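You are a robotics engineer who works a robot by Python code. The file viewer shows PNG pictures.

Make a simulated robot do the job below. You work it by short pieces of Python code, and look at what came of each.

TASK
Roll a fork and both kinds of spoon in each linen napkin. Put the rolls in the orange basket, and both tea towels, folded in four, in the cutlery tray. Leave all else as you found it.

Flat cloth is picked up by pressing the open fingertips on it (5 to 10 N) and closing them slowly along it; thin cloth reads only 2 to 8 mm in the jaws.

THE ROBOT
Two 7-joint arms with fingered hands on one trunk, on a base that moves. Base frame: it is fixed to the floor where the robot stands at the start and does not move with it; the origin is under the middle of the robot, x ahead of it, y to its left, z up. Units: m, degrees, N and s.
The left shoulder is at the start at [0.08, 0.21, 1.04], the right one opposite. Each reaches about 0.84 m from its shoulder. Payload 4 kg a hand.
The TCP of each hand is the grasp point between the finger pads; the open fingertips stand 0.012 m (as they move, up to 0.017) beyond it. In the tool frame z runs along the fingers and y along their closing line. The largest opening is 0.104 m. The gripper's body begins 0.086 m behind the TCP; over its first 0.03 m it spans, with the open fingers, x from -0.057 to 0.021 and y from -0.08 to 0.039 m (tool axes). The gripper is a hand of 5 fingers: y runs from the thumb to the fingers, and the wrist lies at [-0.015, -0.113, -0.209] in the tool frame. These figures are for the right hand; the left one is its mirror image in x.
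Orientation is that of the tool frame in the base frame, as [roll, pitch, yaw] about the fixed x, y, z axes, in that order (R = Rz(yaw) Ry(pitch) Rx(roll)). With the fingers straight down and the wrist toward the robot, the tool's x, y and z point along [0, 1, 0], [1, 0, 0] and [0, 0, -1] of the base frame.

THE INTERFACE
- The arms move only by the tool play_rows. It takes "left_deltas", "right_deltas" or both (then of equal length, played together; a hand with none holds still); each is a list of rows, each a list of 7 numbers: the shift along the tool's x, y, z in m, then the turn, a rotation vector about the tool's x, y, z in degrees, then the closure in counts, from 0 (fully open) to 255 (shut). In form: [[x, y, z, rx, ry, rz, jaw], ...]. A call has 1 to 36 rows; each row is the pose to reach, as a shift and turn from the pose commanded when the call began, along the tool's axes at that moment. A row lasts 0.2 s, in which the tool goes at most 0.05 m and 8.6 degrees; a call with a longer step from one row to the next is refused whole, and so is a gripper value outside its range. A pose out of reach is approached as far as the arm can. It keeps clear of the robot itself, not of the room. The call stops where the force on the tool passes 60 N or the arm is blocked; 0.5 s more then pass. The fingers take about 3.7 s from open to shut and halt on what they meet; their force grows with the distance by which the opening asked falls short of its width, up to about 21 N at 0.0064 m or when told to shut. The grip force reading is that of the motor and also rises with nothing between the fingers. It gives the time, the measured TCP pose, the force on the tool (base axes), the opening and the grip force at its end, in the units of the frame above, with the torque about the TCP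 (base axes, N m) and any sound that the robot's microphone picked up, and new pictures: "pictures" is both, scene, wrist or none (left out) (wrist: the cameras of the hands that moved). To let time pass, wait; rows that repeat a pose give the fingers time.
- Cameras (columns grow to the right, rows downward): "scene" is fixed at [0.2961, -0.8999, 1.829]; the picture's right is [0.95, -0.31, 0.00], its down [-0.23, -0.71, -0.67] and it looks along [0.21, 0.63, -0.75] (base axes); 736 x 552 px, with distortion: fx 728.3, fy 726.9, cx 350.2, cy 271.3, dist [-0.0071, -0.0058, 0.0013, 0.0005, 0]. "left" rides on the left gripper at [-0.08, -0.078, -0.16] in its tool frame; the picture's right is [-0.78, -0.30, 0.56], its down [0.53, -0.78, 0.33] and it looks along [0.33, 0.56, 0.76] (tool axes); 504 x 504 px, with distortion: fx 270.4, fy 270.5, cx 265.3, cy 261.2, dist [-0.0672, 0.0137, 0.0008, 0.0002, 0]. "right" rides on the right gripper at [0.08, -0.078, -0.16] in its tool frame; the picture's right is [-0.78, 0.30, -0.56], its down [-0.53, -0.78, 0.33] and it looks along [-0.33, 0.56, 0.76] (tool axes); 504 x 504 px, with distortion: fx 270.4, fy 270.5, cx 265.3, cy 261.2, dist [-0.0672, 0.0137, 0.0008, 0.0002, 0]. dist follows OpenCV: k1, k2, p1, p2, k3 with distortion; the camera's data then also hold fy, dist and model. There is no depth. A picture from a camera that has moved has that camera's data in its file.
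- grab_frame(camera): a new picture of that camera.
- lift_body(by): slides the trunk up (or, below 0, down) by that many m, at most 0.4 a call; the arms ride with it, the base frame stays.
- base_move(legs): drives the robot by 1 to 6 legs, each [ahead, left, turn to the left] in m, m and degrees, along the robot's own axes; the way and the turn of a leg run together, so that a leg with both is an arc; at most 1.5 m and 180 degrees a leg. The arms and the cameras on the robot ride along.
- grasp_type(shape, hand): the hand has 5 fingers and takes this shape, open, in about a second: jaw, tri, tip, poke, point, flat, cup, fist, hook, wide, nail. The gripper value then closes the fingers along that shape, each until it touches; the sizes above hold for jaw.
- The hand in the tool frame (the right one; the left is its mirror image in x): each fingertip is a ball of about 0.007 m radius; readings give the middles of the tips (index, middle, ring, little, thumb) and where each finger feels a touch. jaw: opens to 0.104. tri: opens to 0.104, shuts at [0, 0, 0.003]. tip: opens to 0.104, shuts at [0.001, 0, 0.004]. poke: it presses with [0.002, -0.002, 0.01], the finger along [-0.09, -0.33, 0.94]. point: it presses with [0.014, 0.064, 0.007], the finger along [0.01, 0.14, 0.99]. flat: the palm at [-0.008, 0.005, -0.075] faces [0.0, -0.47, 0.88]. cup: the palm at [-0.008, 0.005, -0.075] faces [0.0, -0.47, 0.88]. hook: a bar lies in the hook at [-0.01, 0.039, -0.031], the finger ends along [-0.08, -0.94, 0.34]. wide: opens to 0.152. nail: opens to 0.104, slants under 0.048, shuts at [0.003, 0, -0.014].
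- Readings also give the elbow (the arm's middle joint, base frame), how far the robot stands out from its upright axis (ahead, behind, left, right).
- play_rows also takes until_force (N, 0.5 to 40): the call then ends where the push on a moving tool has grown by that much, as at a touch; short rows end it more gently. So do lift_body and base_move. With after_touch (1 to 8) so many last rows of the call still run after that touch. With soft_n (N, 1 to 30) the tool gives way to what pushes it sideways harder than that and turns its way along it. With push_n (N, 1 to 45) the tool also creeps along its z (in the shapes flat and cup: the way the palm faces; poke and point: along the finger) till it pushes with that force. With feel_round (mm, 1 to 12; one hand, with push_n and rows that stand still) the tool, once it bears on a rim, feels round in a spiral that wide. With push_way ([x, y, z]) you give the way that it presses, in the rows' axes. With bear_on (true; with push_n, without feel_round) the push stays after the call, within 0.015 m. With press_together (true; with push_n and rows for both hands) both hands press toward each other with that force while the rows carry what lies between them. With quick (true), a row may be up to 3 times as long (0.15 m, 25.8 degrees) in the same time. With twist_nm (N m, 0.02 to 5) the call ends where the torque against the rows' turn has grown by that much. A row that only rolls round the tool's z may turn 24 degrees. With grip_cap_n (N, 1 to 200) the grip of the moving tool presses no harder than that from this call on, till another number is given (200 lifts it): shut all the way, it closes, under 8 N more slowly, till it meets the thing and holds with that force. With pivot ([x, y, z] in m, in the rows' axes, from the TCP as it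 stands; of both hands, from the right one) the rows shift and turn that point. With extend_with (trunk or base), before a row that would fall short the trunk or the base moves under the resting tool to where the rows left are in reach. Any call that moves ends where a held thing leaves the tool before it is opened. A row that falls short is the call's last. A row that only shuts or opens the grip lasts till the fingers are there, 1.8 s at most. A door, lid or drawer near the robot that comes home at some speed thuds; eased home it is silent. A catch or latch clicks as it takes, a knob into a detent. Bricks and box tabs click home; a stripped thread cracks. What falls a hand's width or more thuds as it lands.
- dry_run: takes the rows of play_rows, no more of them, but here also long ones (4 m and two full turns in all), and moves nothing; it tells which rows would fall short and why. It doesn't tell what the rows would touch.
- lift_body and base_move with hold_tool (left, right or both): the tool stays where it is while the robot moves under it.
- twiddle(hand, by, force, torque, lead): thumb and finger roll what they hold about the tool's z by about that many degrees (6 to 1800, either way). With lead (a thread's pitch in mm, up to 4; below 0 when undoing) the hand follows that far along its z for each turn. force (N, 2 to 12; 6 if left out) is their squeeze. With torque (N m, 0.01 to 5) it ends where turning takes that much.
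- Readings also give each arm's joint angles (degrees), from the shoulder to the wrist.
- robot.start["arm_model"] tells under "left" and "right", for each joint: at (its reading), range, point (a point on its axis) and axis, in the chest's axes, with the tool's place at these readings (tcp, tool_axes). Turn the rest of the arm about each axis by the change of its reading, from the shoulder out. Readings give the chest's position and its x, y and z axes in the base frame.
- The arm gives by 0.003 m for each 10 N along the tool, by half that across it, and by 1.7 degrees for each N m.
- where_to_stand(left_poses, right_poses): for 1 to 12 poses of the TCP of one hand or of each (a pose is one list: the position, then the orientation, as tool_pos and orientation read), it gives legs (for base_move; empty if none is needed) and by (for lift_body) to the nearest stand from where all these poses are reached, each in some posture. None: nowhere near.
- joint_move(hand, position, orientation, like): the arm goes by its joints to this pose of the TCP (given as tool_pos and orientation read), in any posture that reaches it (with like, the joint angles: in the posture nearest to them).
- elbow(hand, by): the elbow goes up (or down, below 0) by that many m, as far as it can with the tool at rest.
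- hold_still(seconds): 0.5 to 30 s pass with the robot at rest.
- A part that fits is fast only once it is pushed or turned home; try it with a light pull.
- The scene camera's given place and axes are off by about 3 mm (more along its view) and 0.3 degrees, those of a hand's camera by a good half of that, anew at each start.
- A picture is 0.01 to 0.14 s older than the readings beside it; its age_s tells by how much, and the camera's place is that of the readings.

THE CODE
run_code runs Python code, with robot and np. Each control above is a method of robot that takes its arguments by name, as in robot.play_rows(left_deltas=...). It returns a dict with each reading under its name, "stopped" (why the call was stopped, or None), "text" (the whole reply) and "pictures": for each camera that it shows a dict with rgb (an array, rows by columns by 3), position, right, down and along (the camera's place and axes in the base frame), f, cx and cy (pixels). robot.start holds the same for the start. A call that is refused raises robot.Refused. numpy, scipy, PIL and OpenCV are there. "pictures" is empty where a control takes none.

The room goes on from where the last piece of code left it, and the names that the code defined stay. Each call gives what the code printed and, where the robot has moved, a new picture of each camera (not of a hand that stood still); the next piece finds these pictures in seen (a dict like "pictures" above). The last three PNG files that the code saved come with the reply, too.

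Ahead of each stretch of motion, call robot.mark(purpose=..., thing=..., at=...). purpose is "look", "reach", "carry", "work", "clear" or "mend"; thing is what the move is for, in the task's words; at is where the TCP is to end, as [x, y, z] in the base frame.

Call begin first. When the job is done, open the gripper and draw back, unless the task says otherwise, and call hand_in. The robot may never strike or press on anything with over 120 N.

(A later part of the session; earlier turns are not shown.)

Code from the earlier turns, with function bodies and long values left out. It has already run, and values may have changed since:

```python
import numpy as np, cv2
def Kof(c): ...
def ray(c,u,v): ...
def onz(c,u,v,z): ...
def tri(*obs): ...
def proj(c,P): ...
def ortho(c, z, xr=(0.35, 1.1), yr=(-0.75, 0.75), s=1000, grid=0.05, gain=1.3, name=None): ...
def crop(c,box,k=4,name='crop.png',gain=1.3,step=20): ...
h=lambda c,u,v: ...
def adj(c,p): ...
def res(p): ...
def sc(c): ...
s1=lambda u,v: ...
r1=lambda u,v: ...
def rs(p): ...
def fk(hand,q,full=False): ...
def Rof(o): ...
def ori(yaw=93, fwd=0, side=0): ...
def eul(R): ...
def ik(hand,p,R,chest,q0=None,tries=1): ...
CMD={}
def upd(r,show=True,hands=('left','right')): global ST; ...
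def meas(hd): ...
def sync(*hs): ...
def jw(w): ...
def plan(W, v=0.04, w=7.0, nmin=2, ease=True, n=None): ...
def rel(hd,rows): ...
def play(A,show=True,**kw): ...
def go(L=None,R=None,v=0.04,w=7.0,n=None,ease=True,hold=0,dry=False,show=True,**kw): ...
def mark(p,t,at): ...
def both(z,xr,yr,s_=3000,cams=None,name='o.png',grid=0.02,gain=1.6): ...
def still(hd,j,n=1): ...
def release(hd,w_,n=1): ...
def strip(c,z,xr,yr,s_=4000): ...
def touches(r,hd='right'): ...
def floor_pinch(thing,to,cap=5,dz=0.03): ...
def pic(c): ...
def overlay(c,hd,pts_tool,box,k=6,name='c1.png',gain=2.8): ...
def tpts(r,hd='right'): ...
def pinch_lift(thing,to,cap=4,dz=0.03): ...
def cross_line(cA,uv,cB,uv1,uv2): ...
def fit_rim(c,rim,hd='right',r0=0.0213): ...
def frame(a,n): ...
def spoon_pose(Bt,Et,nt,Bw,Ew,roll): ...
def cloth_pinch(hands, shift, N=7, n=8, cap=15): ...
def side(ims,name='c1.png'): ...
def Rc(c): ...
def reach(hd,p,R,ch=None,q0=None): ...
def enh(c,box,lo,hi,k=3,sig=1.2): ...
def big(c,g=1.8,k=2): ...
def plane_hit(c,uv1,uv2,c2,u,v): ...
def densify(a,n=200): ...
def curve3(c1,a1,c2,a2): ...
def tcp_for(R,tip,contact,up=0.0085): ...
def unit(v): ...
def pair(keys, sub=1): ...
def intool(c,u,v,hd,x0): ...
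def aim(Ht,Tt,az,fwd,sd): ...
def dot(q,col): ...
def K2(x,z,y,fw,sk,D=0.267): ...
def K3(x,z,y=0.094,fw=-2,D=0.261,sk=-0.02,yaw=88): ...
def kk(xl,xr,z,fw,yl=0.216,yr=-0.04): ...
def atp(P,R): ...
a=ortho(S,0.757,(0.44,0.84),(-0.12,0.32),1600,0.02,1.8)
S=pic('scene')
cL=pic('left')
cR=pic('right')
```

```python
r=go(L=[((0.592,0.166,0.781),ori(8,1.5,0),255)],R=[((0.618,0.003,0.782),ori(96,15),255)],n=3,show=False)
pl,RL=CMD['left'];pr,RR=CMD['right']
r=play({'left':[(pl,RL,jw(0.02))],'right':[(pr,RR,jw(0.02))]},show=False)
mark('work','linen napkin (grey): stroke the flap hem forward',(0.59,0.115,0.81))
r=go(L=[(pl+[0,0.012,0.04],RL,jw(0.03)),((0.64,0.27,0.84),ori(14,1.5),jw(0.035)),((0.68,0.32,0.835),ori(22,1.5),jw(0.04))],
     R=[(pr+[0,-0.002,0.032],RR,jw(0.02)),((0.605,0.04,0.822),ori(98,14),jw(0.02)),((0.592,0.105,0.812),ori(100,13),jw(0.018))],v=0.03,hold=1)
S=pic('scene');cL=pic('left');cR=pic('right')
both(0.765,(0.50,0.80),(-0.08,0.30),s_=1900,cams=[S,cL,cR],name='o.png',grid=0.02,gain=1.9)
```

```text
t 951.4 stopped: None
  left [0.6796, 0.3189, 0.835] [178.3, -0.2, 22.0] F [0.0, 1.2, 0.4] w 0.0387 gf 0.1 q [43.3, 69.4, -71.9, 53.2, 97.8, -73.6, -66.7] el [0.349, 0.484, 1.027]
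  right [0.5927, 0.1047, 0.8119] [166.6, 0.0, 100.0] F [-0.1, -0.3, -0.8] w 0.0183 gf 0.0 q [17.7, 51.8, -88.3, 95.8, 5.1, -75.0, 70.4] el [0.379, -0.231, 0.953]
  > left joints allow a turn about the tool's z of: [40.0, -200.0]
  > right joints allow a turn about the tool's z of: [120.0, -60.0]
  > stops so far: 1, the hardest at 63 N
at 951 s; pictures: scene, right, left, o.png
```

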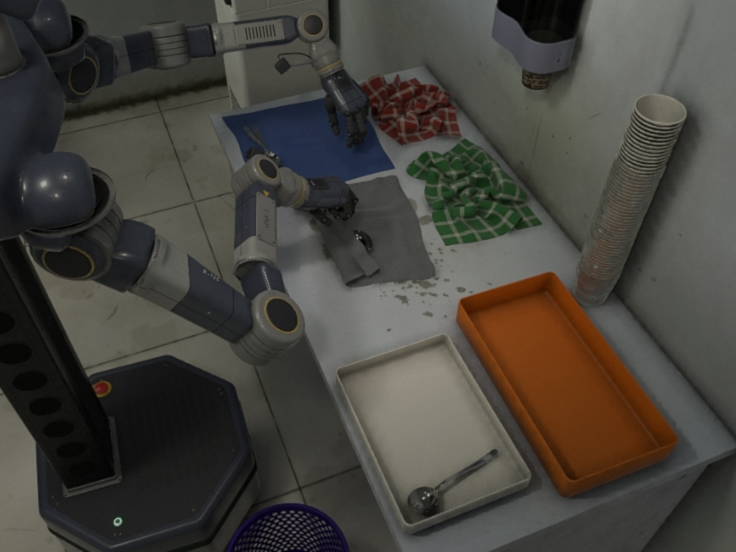

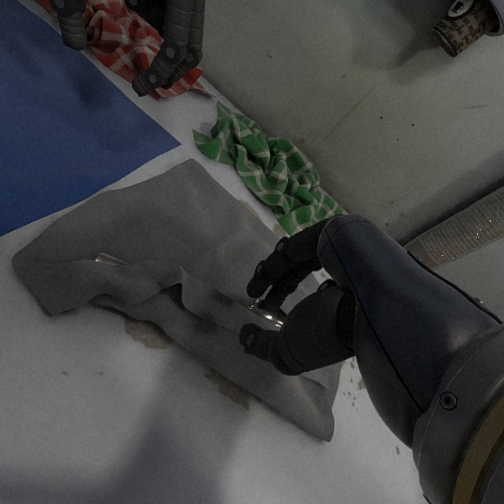

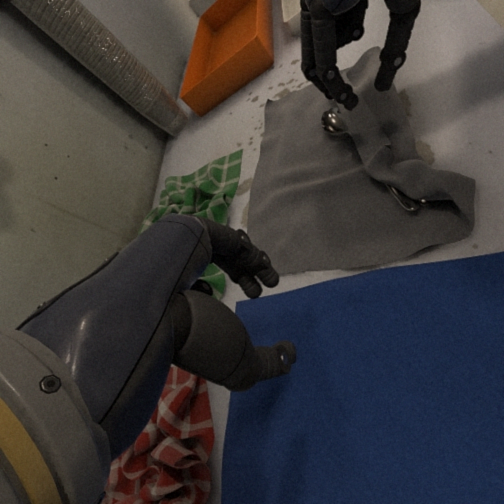

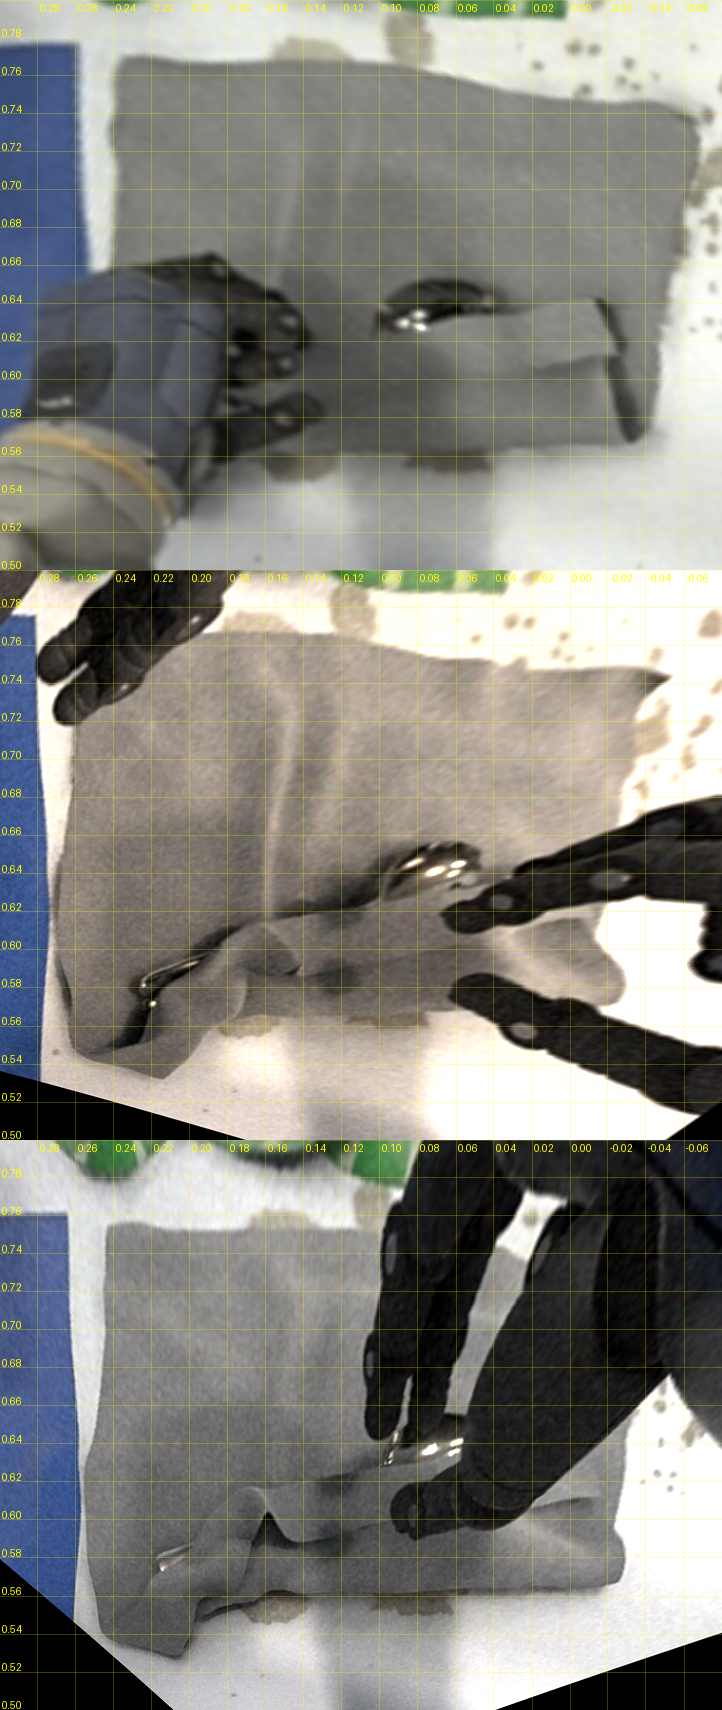

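```python
Rb=ori(100,13,0)
r=go(R=[((0.599,0.115,0.79),Rb,None),((0.600,0.115,0.778),Rb,None)],v=0.011)
cL=pic('left');a=crop(cL,(300,80,440,220),5,None,2.2)
r=go(R=[((0.63,0.117,0.777),Rb,None),((0.648,0.118,0.772),Rb,None),((0.668,0.118,0.7685),Rb,None)],v=0.009)
cL=pic('left');S=pic('scene')
side([a,crop(cL,(280,80,420,220),5,None,2.2)])
```

```text
t 953.1 stopped: None
  right [0.6006, 0.1147, 0.7781] [166.6, 0.0, 100.0] F [0.8, -0.2, 1.1] w 0.0183 gf 0.0 q [15.5, 49.9, -89.9, 89.4, 2.3, -70.0, 73.1] el [0.376, -0.221, 0.945]
  > right joints allow a turn about the tool's z of: [140.0, -60.0]
  > stops so far: 1, the hardest at 63 N
t 955.6 stopped: None
  right [0.6684, 0.1171, 0.7684] [166.8, 0.1, 100.0] F [-0.3, 0.4, -1.2] w 0.0183 gf 0.0 q [10.2, 54.6, -85.0, 74.2, 8.2, -59.7, 69.4] el [0.397, -0.203, 0.963]
  > right joints allow a turn about the tool's z of: [100.0, -40.0]
  > stops so far: 1, the hardest at 63 N
at 956 s; pictures: scene, right, c1.png
```

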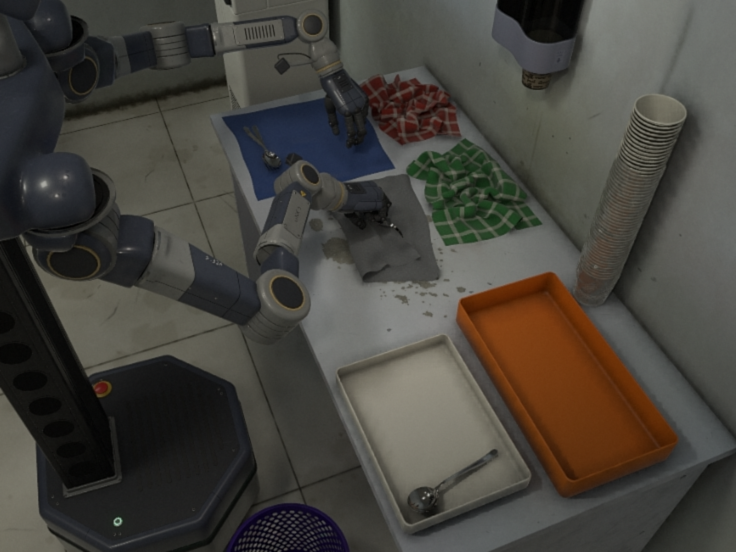

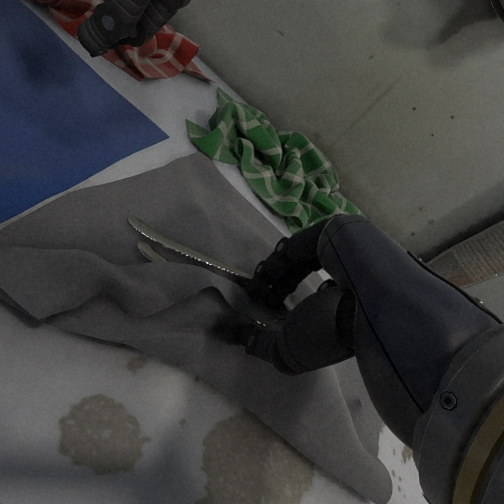

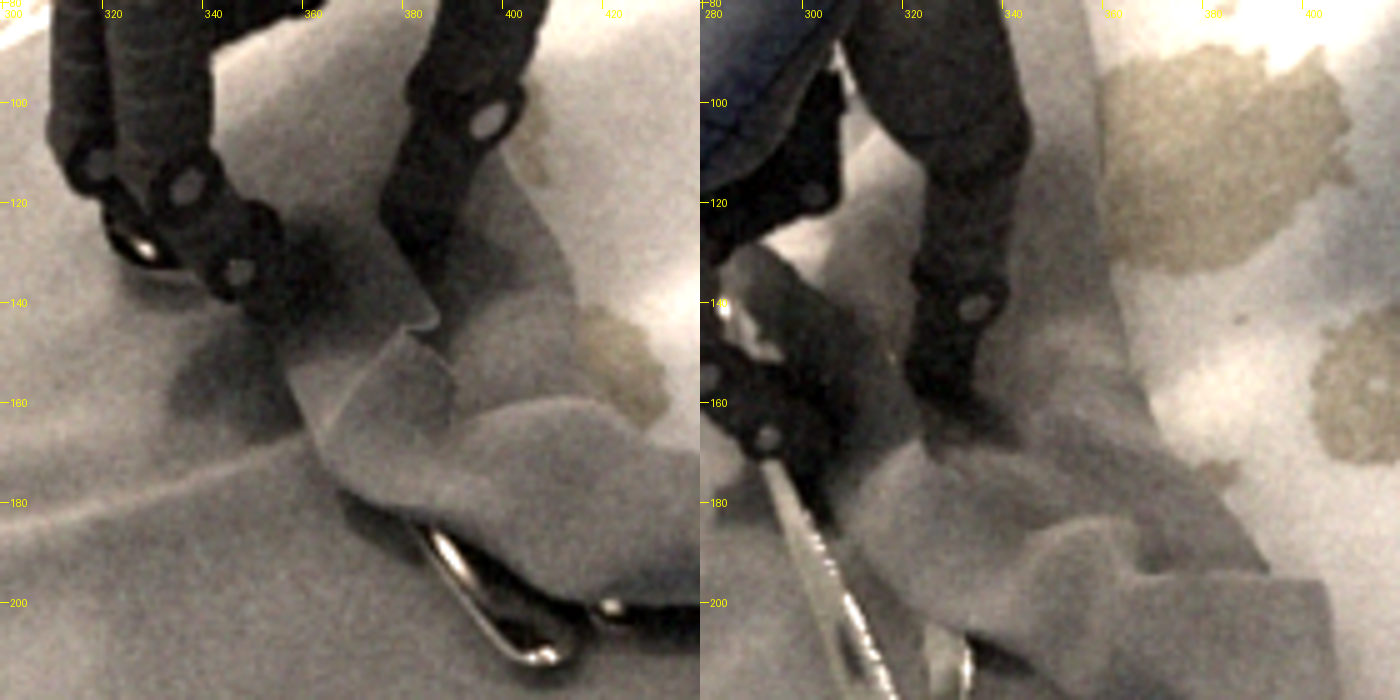

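```python
mark('reach','linen napkin (grey): far corners',(0.735,-0.03,0.83))
p,R_=CMD['right']
r=go(R=[(p+[-0.002,0,0.035],R_,None),((0.70,0.03,0.835),ori(96,6),jw(0.03)),((0.72,-0.035,0.835),ori(90,1.5),jw(0.04))],
     L=[((0.69,0.315,0.835),ori(30,1.5),jw(0.04)),((0.72,0.27,0.835),ori(65,1.5),jw(0.04)),((0.74,0.235,0.835),ori(90,1.5),jw(0.04))],v=0.03,w=7.5,hold=1)
S=pic('scene');cL=pic('left');cR=pic('right')
both(0.762,(0.52,0.82),(-0.08,0.30),s_=1900,cams=[S,cL,cR],name='o.png',grid=0.02,gain=1.9)
```

```text
t 958.7 stopped: None
  left [0.7394, 0.2339, 0.8346] [178.2, -0.1, 89.9] F [0.1, -0.5, 0.6] w 0.0387 gf 0.0 q [31.8, 71.2, -83.8, 70.4, 43.8, -59.5, 44.9] el [0.389, 0.446, 1.039]
  right [0.7203, -0.0362, 0.8346] [178.1, -0.2, 90.3] F [-0.8, 0.3, -1.0] w 0.0385 gf 0.0 q [25.4, 64.5, -75.8, 74.0, 33.4, -67.5, 48.3] el [0.395, -0.273, 1.004]
  > left joints allow a turn about the tool's z of: [90.0, -90.0]
  > right joints allow a turn about the tool's z of: [90.0, -100.0]
  > stops so far: 1, the hardest at 63 N
at 959 s; pictures: scene, right, left, o.png
```

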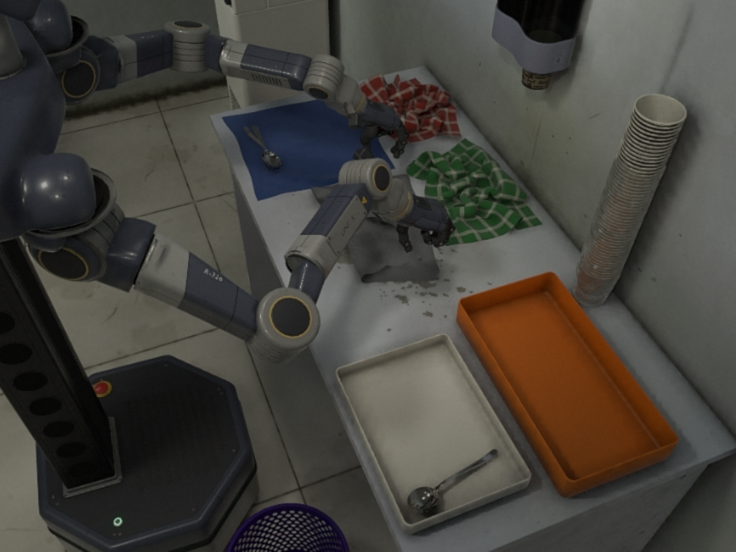

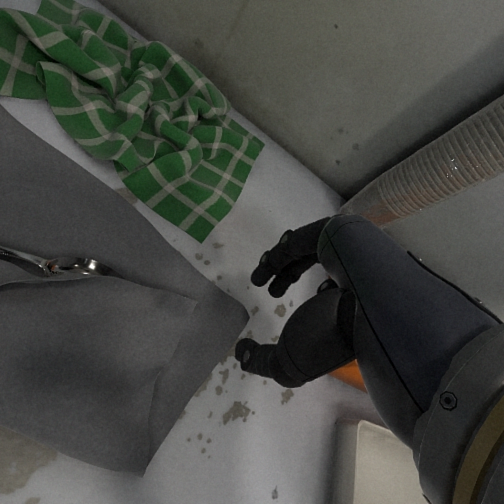

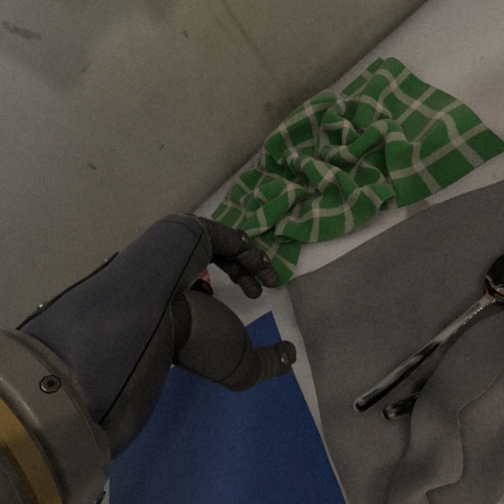

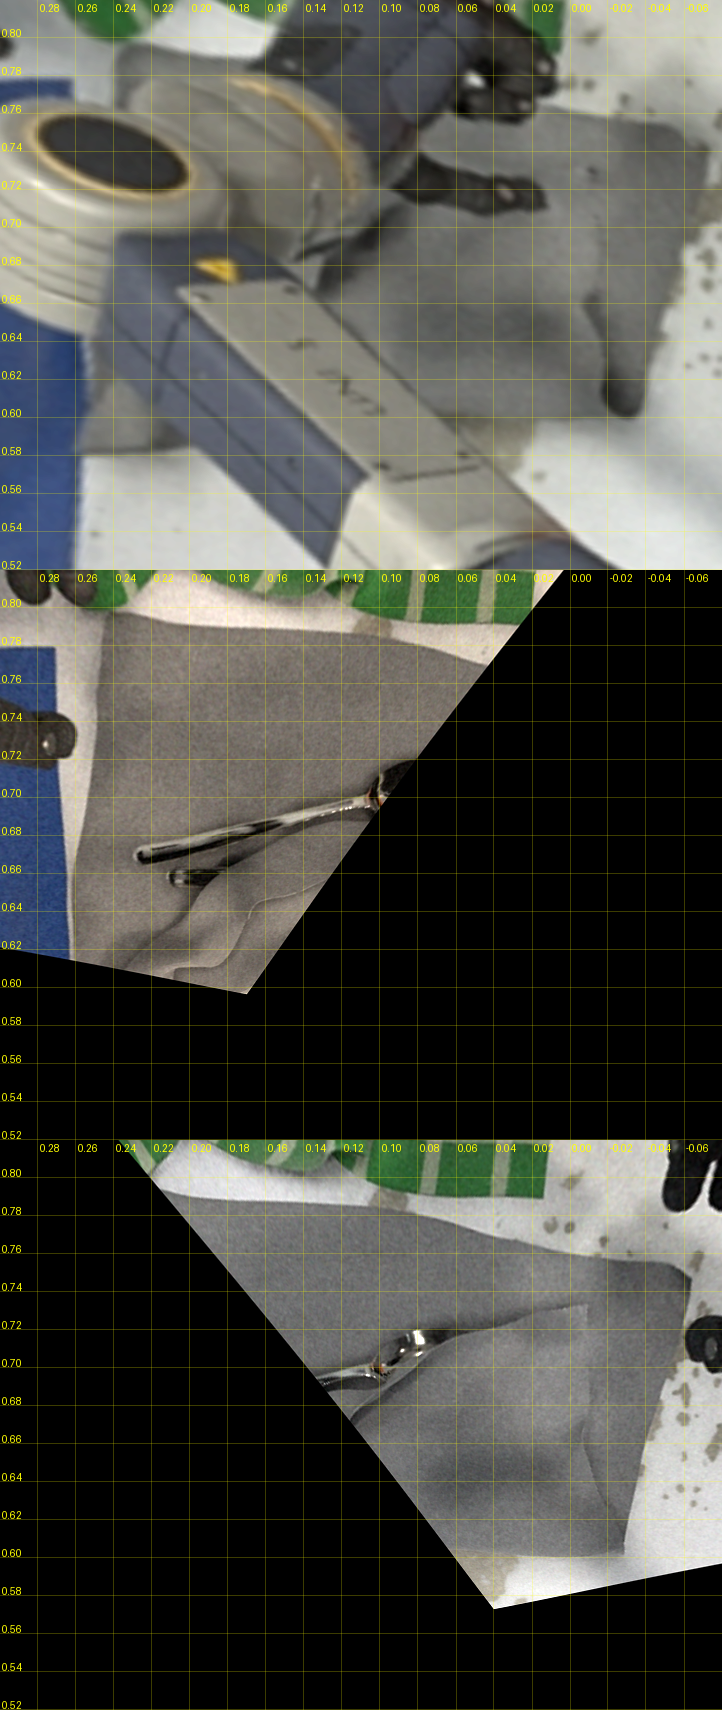

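```python
mark('work','linen napkin (grey): pinch the far corners',(0.72,-0.037,0.761))
RL=ori(88,1.5);RR=ori(80,1.5)
r=go(L=[((0.757,0.232,0.785),RL,jw(0.038)),((0.757,0.232,0.766),RL,jw(0.038))],
     R=[((0.717,-0.035,0.785),RR,jw(0.038)),((0.717,-0.035,0.766),RR,jw(0.038))],v=0.02,hold=1,show=False)
cL=pic('left');cR=pic('right')
side([crop(cL,(200,200,400,400),4,None,2),crop(cR,(140,200,340,400),4,None,2)])
```

```text
at 961 s; pictures: scene, right, left, c1.png
```

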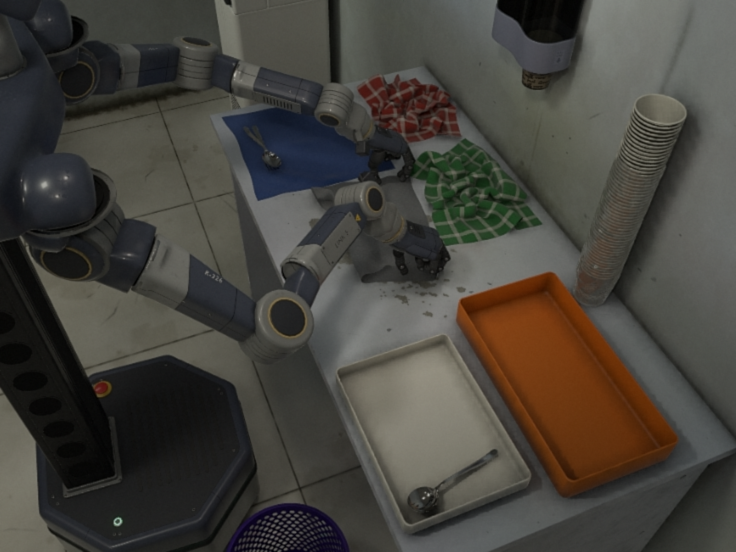

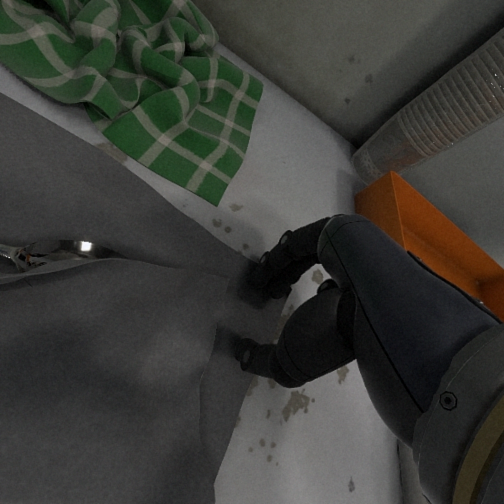

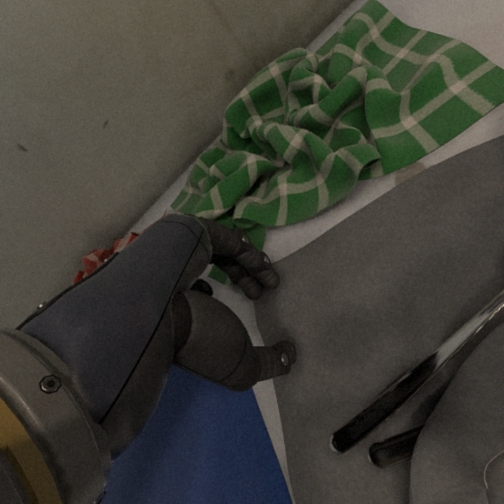

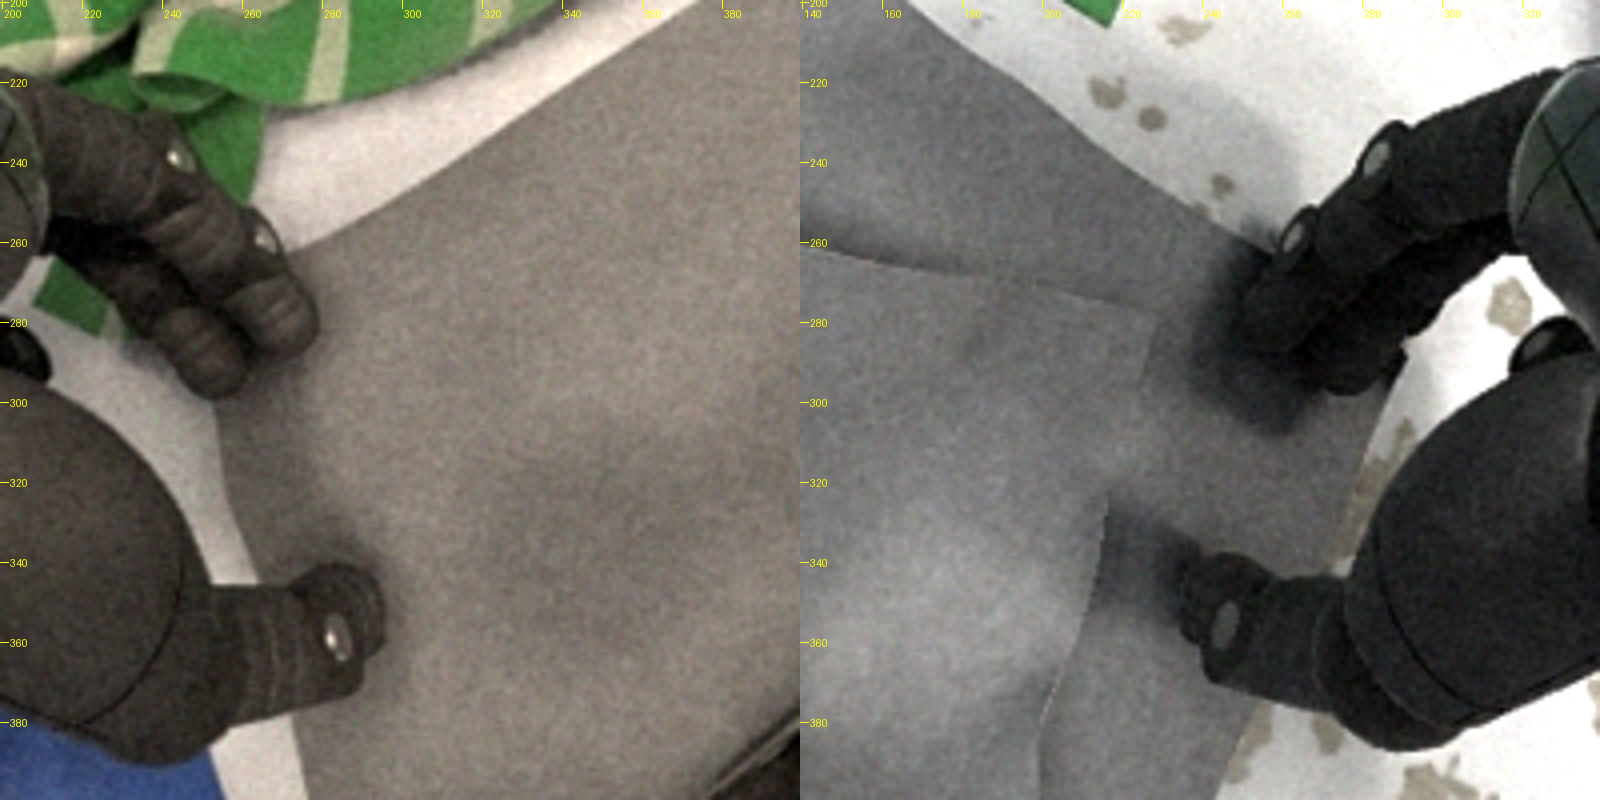

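```python
r=cloth_pinch(('left','right'),(0.003,0,0),N=10,n=11,cap=18)
ok=not r['stopped']
if ok:
    mark('work','linen napkin (grey): draw the far part out',(0.755,-0.035,0.84))
    r=go(L=[((0.758,0.232,0.78),ori(88,2),255),((0.745,0.231,0.81),ori(88,4),255),((0.735,0.23,0.85),ori(88,6),255)],
         R=[((0.724,-0.035,0.78),ori(80,2),255),((0.740,-0.035,0.81),ori(83,4),255),((0.755,-0.035,0.84),ori(86,6),255)],v=0.011)
    S=pic('scene');cL=pic('left');cR=pic('right')
    both(0.762,(0.52,0.82),(-0.08,0.30),s_=1900,cams=[S,cL,cR],name='o.png',grid=0.02,gain=1.9)
```

```text
t 962.1 stopped: None
  left [0.7571, 0.2314, 0.7629] [178.6, -0.1, 88.0] F [0.4, 1.2, 9.8] w 0.0394 gf 0.0 q [26.6, 65.6, -85.7, 56.9, 43.0, -48.3, 40.1] el [0.394, 0.4201, 1.013]
  right [0.7177, -0.0352, 0.7629] [178.6, -0.4, 80.4] F [-1.9, -0.9, 10.5] w 0.0383 gf 0.0 q [21.0, 58.0, -78.4, 66.3, 23.5, -64.8, 61.2] el [0.389, -0.249, 0.976]
  > left_mean force: [0.51, 0.92, 7.01]
  > right_mean force: [-1.23, -0.39, 7.71]
  > left joints allow a turn about the tool's z of: [70.0, -80.0]
  > right joints allow a turn about the tool's z of: [70.0, -100.0]
  > stops so far: 1, the hardest at 63 N
t 968.0 stopped: None
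  left [0.7612, 0.2322, 0.761] [178.0, 0.1, 88.1] F [0.1, 0.8, 10.8] w 0.0064 gf 17.6 q [26.3, 65.2, -85.3, 55.9, 42.6, -47.2, 40.0] el [0.394, 0.418, 1.011]
  right [0.7229, -0.0358, 0.7605] [177.8, -0.6, 80.3] F [0.7, -1.1, 8.8] w 0.0044 gf 18.4 q [20.6, 57.7, -78.2, 65.2, 22.5, -63.5, 61.5] el [0.389, -0.247, 0.974]
  > left_mean force: [-0.07, 0.27, 10.72]
  > right_mean force: [0.48, -1.67, 10.91]
  > left joints allow a turn about the tool's z of: [60.0, -70.0]
  > right joints allow a turn about the tool's z of: [70.0, -100.0]
  > stops so far: 1, the hardest at 63 N
left [[-0.0089, 0.0092, 0.0033], [0.0092, 0.0069, 0.0019], [0.025, -0.0044, -0.065], [0.0375, -0.0053, -0.0695], [-0.0009, -0.0029, -0.0007]]
right [[0.0079, 0.0055, 0.0017], [-0.0092, 0.0053, 0.0011], [-0.0255, -0.0042, -0.0646], [-0.0369, -0.0049, -0.0708], [0.0004, -0.0003, -0.0007]]
t 968.9 stopped: stopped in row 4 (right hand): the held thing left the tool; the commanded pose is now the measured one
  left [0.7553, 0.2321, 0.7798] [177.9, -0.4, 88.0] F [0.2, -0.1, 0.2] w 0.0051 gf 17.9 q [28.3, 66.3, -84.9, 60.9, 41.6, -50.9, 41.2] el [0.391, 0.427, 1.016]
  right [0.7239, -0.0356, 0.7788] [178.1, 0.5, 80.3] F [-0.5, -0.4, -1.2] w 0.0 gf 1.8 q [20.3, 59.5, -77.0, 66.9, 23.6, -67.1, 60.4] el [0.394, -0.247, 0.981]
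  > left joints allow a turn about the tool's z of: [70.0, -80.0]
  > right joints allow a turn about the tool's z of: [70.0, -100.0]
  > stops so far: 1, the hardest at 63 N
  > stopped in row 4 (right hand): the held thing left the tool; the commanded pose is now the measured one
at 969 s; pictures: scene, right, left, o.png
```

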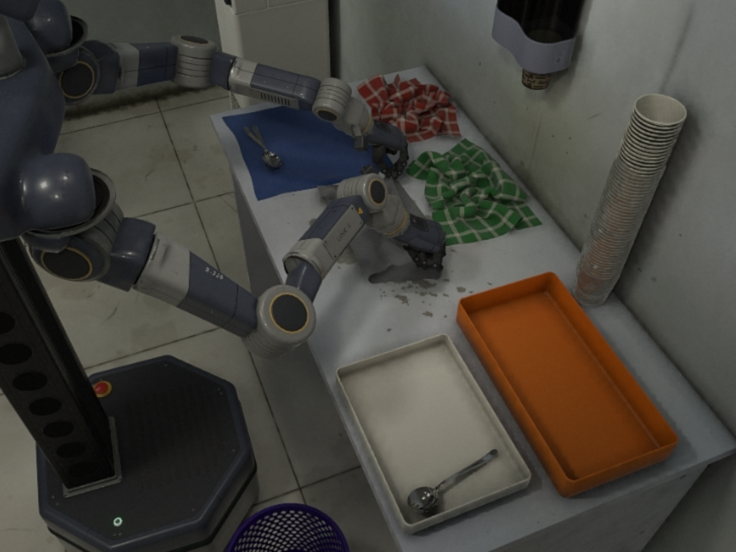

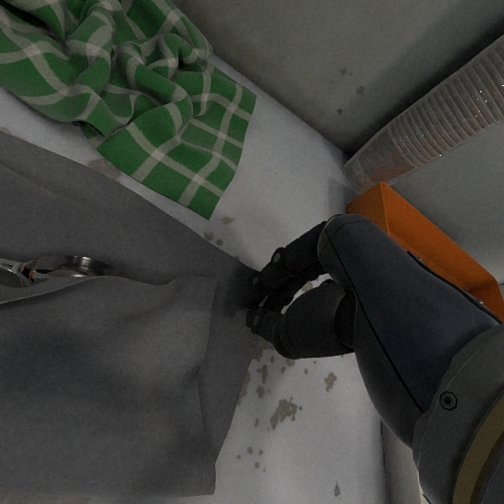

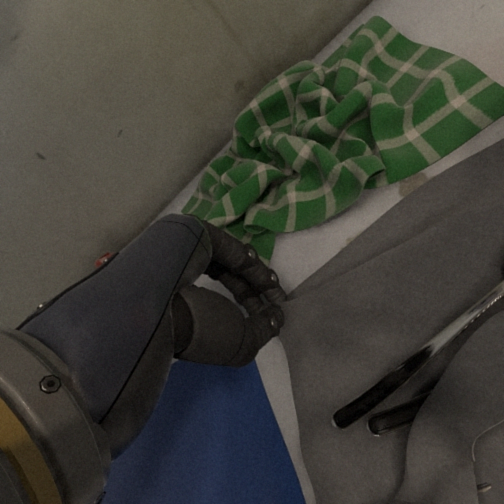

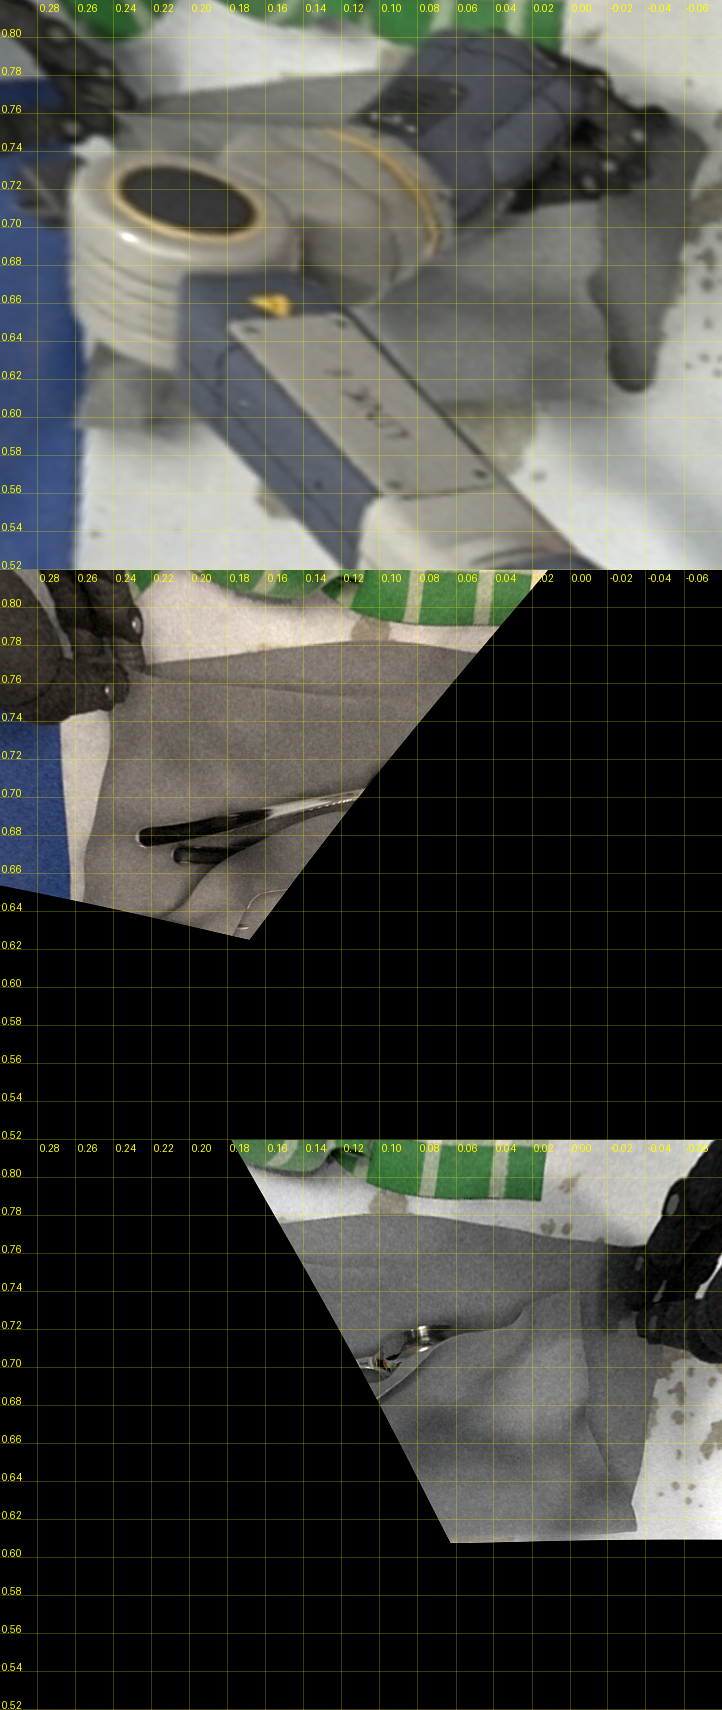

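```python
def good(r,hd):
    t=np.array(r[hd+'_fingertips']);return round(float(min(np.linalg.norm(t[0]-t[4]),np.linalg.norm(t[1]-t[4]))),4),round(float(np.linalg.norm(t[0]-t[4])),4)
mark('mend','linen napkin (grey): pinch the right far corner again',(0.724,-0.034,0.761))
sync()
RR=ori(78,1.2)
r=go(R=[((0.724,-0.035,0.779),RR,jw(0.047)),((0.724,-0.035,0.766),RR,jw(0.047))],n=9,hold=1,show=False)
cR=pic('right');a=crop(cR,(140,200,340,400),4,None,2)
r=cloth_pinch(('right',),(0,0,0),N=10,n=11,cap=16)
print(good(r,'right'))
cR=pic('right')
side([a,crop(cR,(140,200,340,400),4,None,2)])
```

```text
t 972.5 stopped: None
  right [0.7252, -0.0346, 0.7625] [179.0, -0.2, 78.1] F [-0.4, 0.0, 10.7] w 0.0469 gf 0.0 q [18.6, 58.1, -76.0, 63.5, 22.7, -65.9, 62.0] el [0.3931, -0.239, 0.975]
  > left_mean force: [0.39, 0.06, 0.8]
  > right_mean force: [0.3, 0.24, 6.71]
  > right joints allow a turn about the tool's z of: [70.0, -100.0]
  > stops so far: 1, the hardest at 63 N
t 977.9 stopped: None
  right [0.7265, -0.0345, 0.761] [178.1, -0.4, 78.1] F [0.6, 0.2, 10.3] w 0.0112 gf 16.2 q [18.8, 57.6, -76.2, 63.7, 21.4, -65.2, 62.7] el [0.392, -0.239, 0.973]
  > left_mean force: [0.6, -1.33, 1.31]
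  > right_mean force: [1.0, 0.45, 9.45]
  > right joints allow a turn about the tool's z of: [70.0, -100.0]
  > stops so far: 1, the hardest at 63 N
right [[0.0078, 0.012, 0.0031], [-0.0086, 0.0101, 0.002], [-0.0247, -0.0037, -0.0654], [-0.037, -0.0065, -0.0705], [0.0012, -0.0056, 0.0007]]
(0.0186, 0.0189)
at 978 s; pictures: scene, right, c1.png
```

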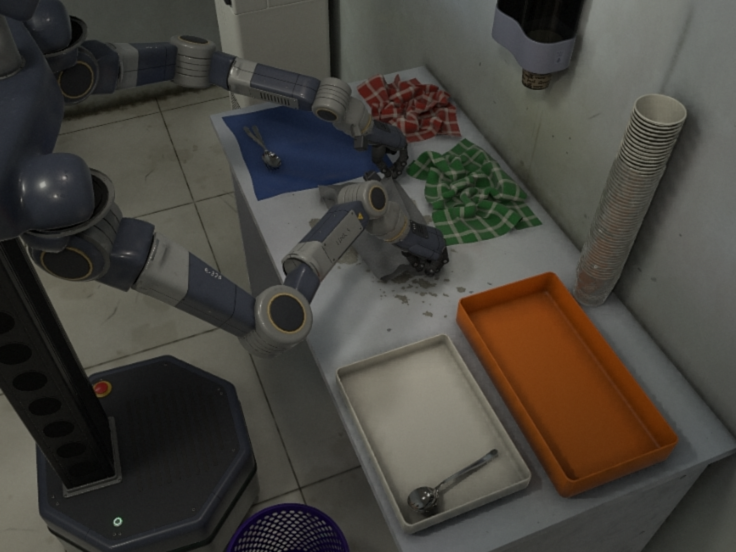

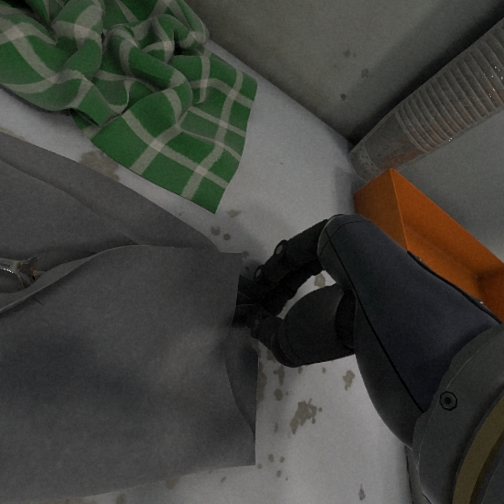

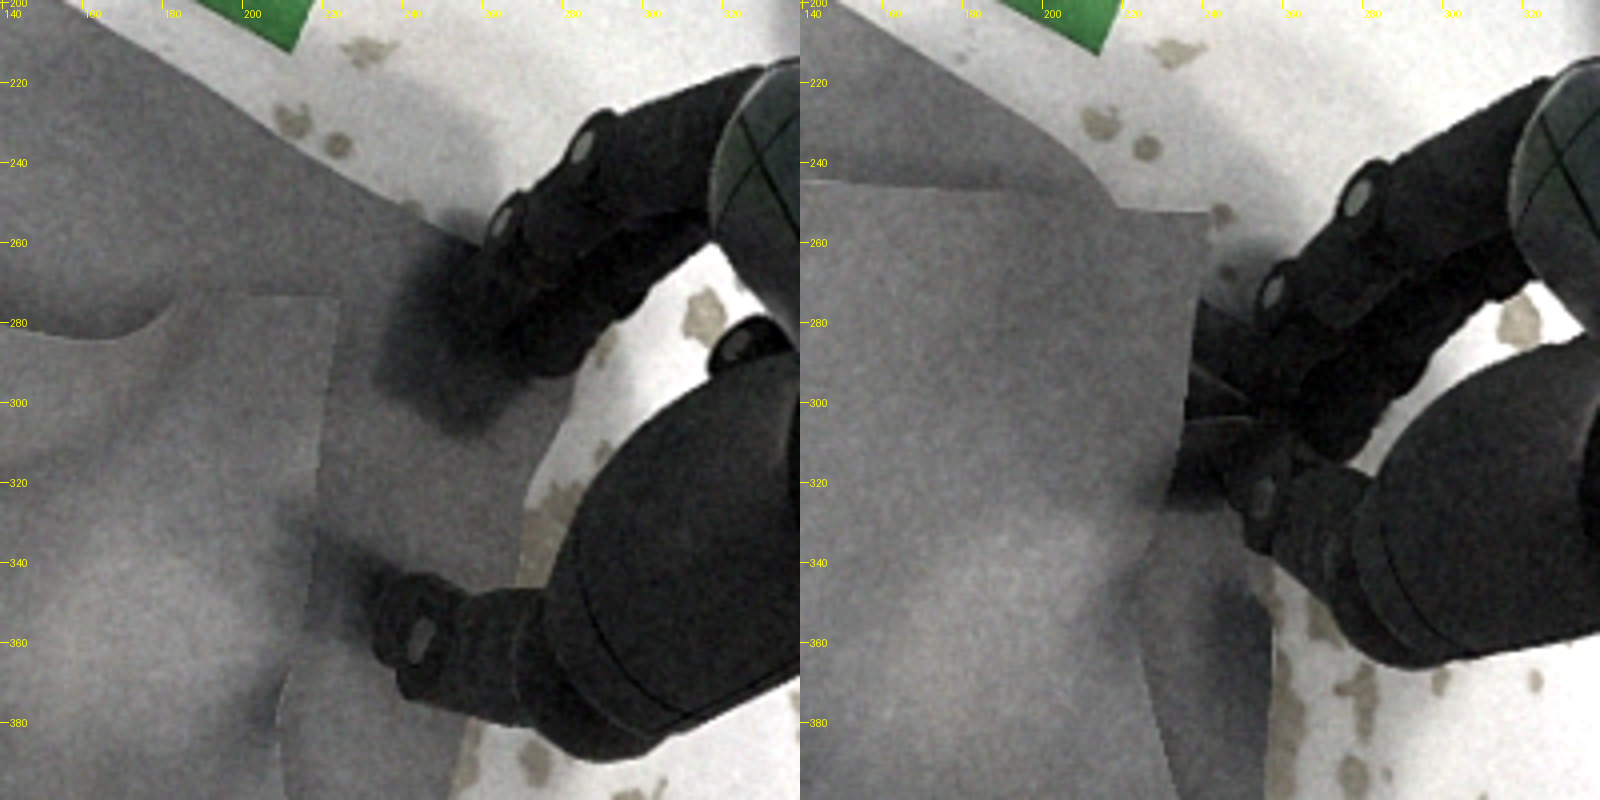

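```python
mark('work','linen napkin (grey): draw the far part out',(0.765,-0.035,0.84))
r=go(L=[((0.755,0.232,0.785),ori(88,2),255),((0.748,0.231,0.815),ori(88,4),255),((0.742,0.23,0.85),ori(88,6),255)],
     R=[((0.734,-0.035,0.782),ori(80,2),255),((0.750,-0.035,0.812),ori(83,4),255),((0.765,-0.035,0.842),ori(86,6),255)],v=0.011)
S=pic('scene');cL=pic('left');cR=pic('right')
both(0.762,(0.52,0.82),(-0.08,0.30),s_=1900,cams=[S,cL,cR],name='o.png',grid=0.02,gain=1.9)
```

```text
t 980.3 stopped: None
  left [0.7424, 0.23, 0.8495] [174.2, -0.2, 88.1] F [-1.0, 1.0, 0.6] w 0.0048 gf 17.9 q [33.3, 70.5, -82.8, 73.8, 40.2, -58.2, 45.1] el [0.384, 0.451, 1.035]
  right [0.7638, -0.035, 0.8337] [174.9, 0.3, 85.7] F [-1.0, 0.3, -1.3] w 0.007 gf 16.1 q [18.8, 65.5, -72.7, 63.4, 28.8, -64.2, 51.0] el [0.411, -0.245, 1.008]
  > left joints allow a turn about the tool's z of: [90.0, -100.0]
  > right joints allow a turn about the tool's z of: [70.0, -90.0]
  > stops so far: 1, the hardest at 63 N
at 980 s; pictures: scene, right, left, o.png
```

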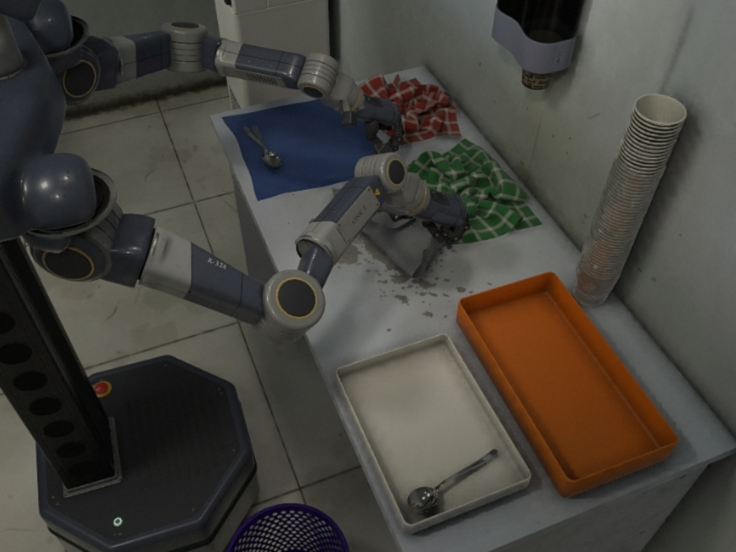

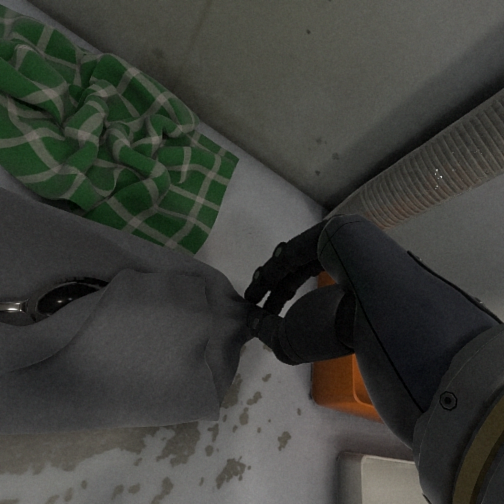

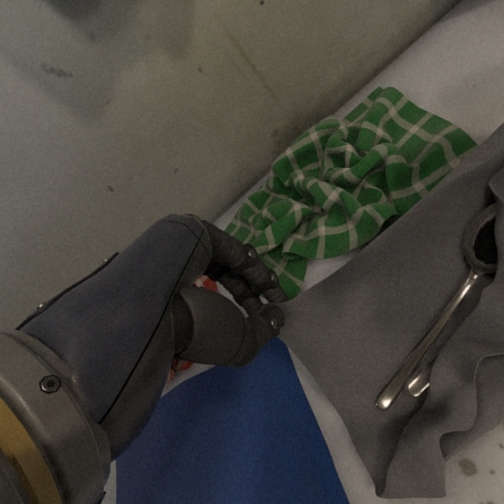

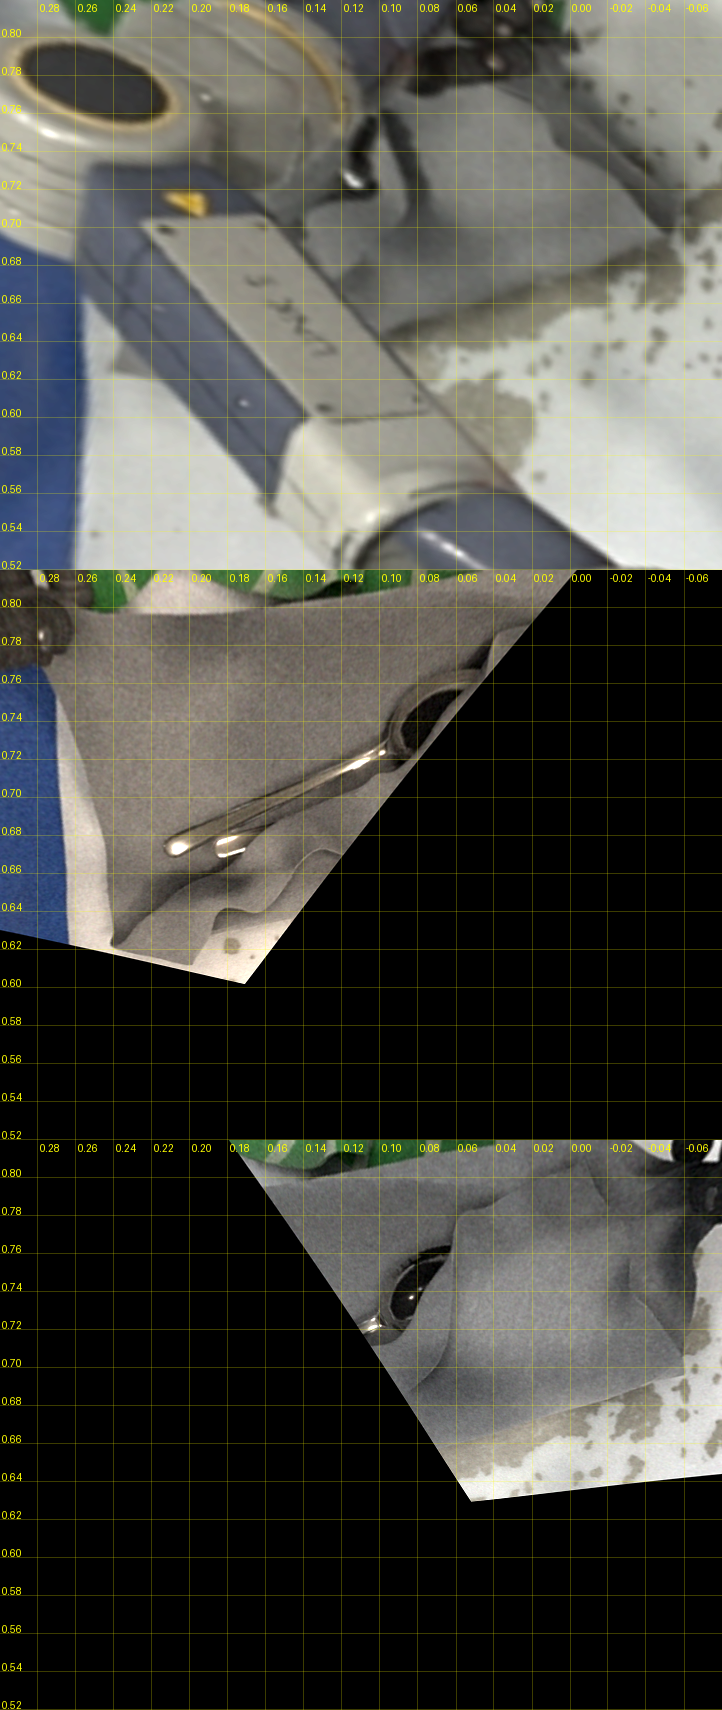

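```python
print(tri((cL,478,277),(cR,28,307)))
sync()
r=go(L=[((0.738,0.23,0.875),ori(88,5),255)],R=[((0.752,-0.035,0.875),ori(87,5),255)],v=0.009)
S=pic('scene');cL=pic('left');cR=pic('right')
both(0.762,(0.52,0.82),(-0.08,0.30),s_=1900,cams=[S,cL,cR],name='o.png',grid=0.02,gain=1.9)
```

```text
(array([0.7249, 0.0973, 0.7587]), [0.0016, 0.0016])
t 983.9 stopped: None
  left [0.7376, 0.2298, 0.8752] [175.0, 0.1, 88.1] F [-1.1, -0.5, -0.7] w 0.0048 gf 18.3 q [33.8, 72.8, -80.6, 75.8, 43.1, -61.9, 44.0] el [0.386, 0.455, 1.045]
  right [0.7525, -0.0349, 0.8755] [174.9, -0.1, 87.1] F [-0.1, 0.1, -2.3] w 0.007 gf 16.2 q [20.9, 67.9, -70.3, 69.5, 31.4, -69.5, 48.6] el [0.411, -0.256, 1.018]
  > left joints allow a turn about the tool's z of: [90.0, -100.0]
  > right joints allow a turn about the tool's z of: [80.0, -90.0]
  > stops so far: 1, the hardest at 63 N
at 984 s; pictures: scene, right, left, o.png
```

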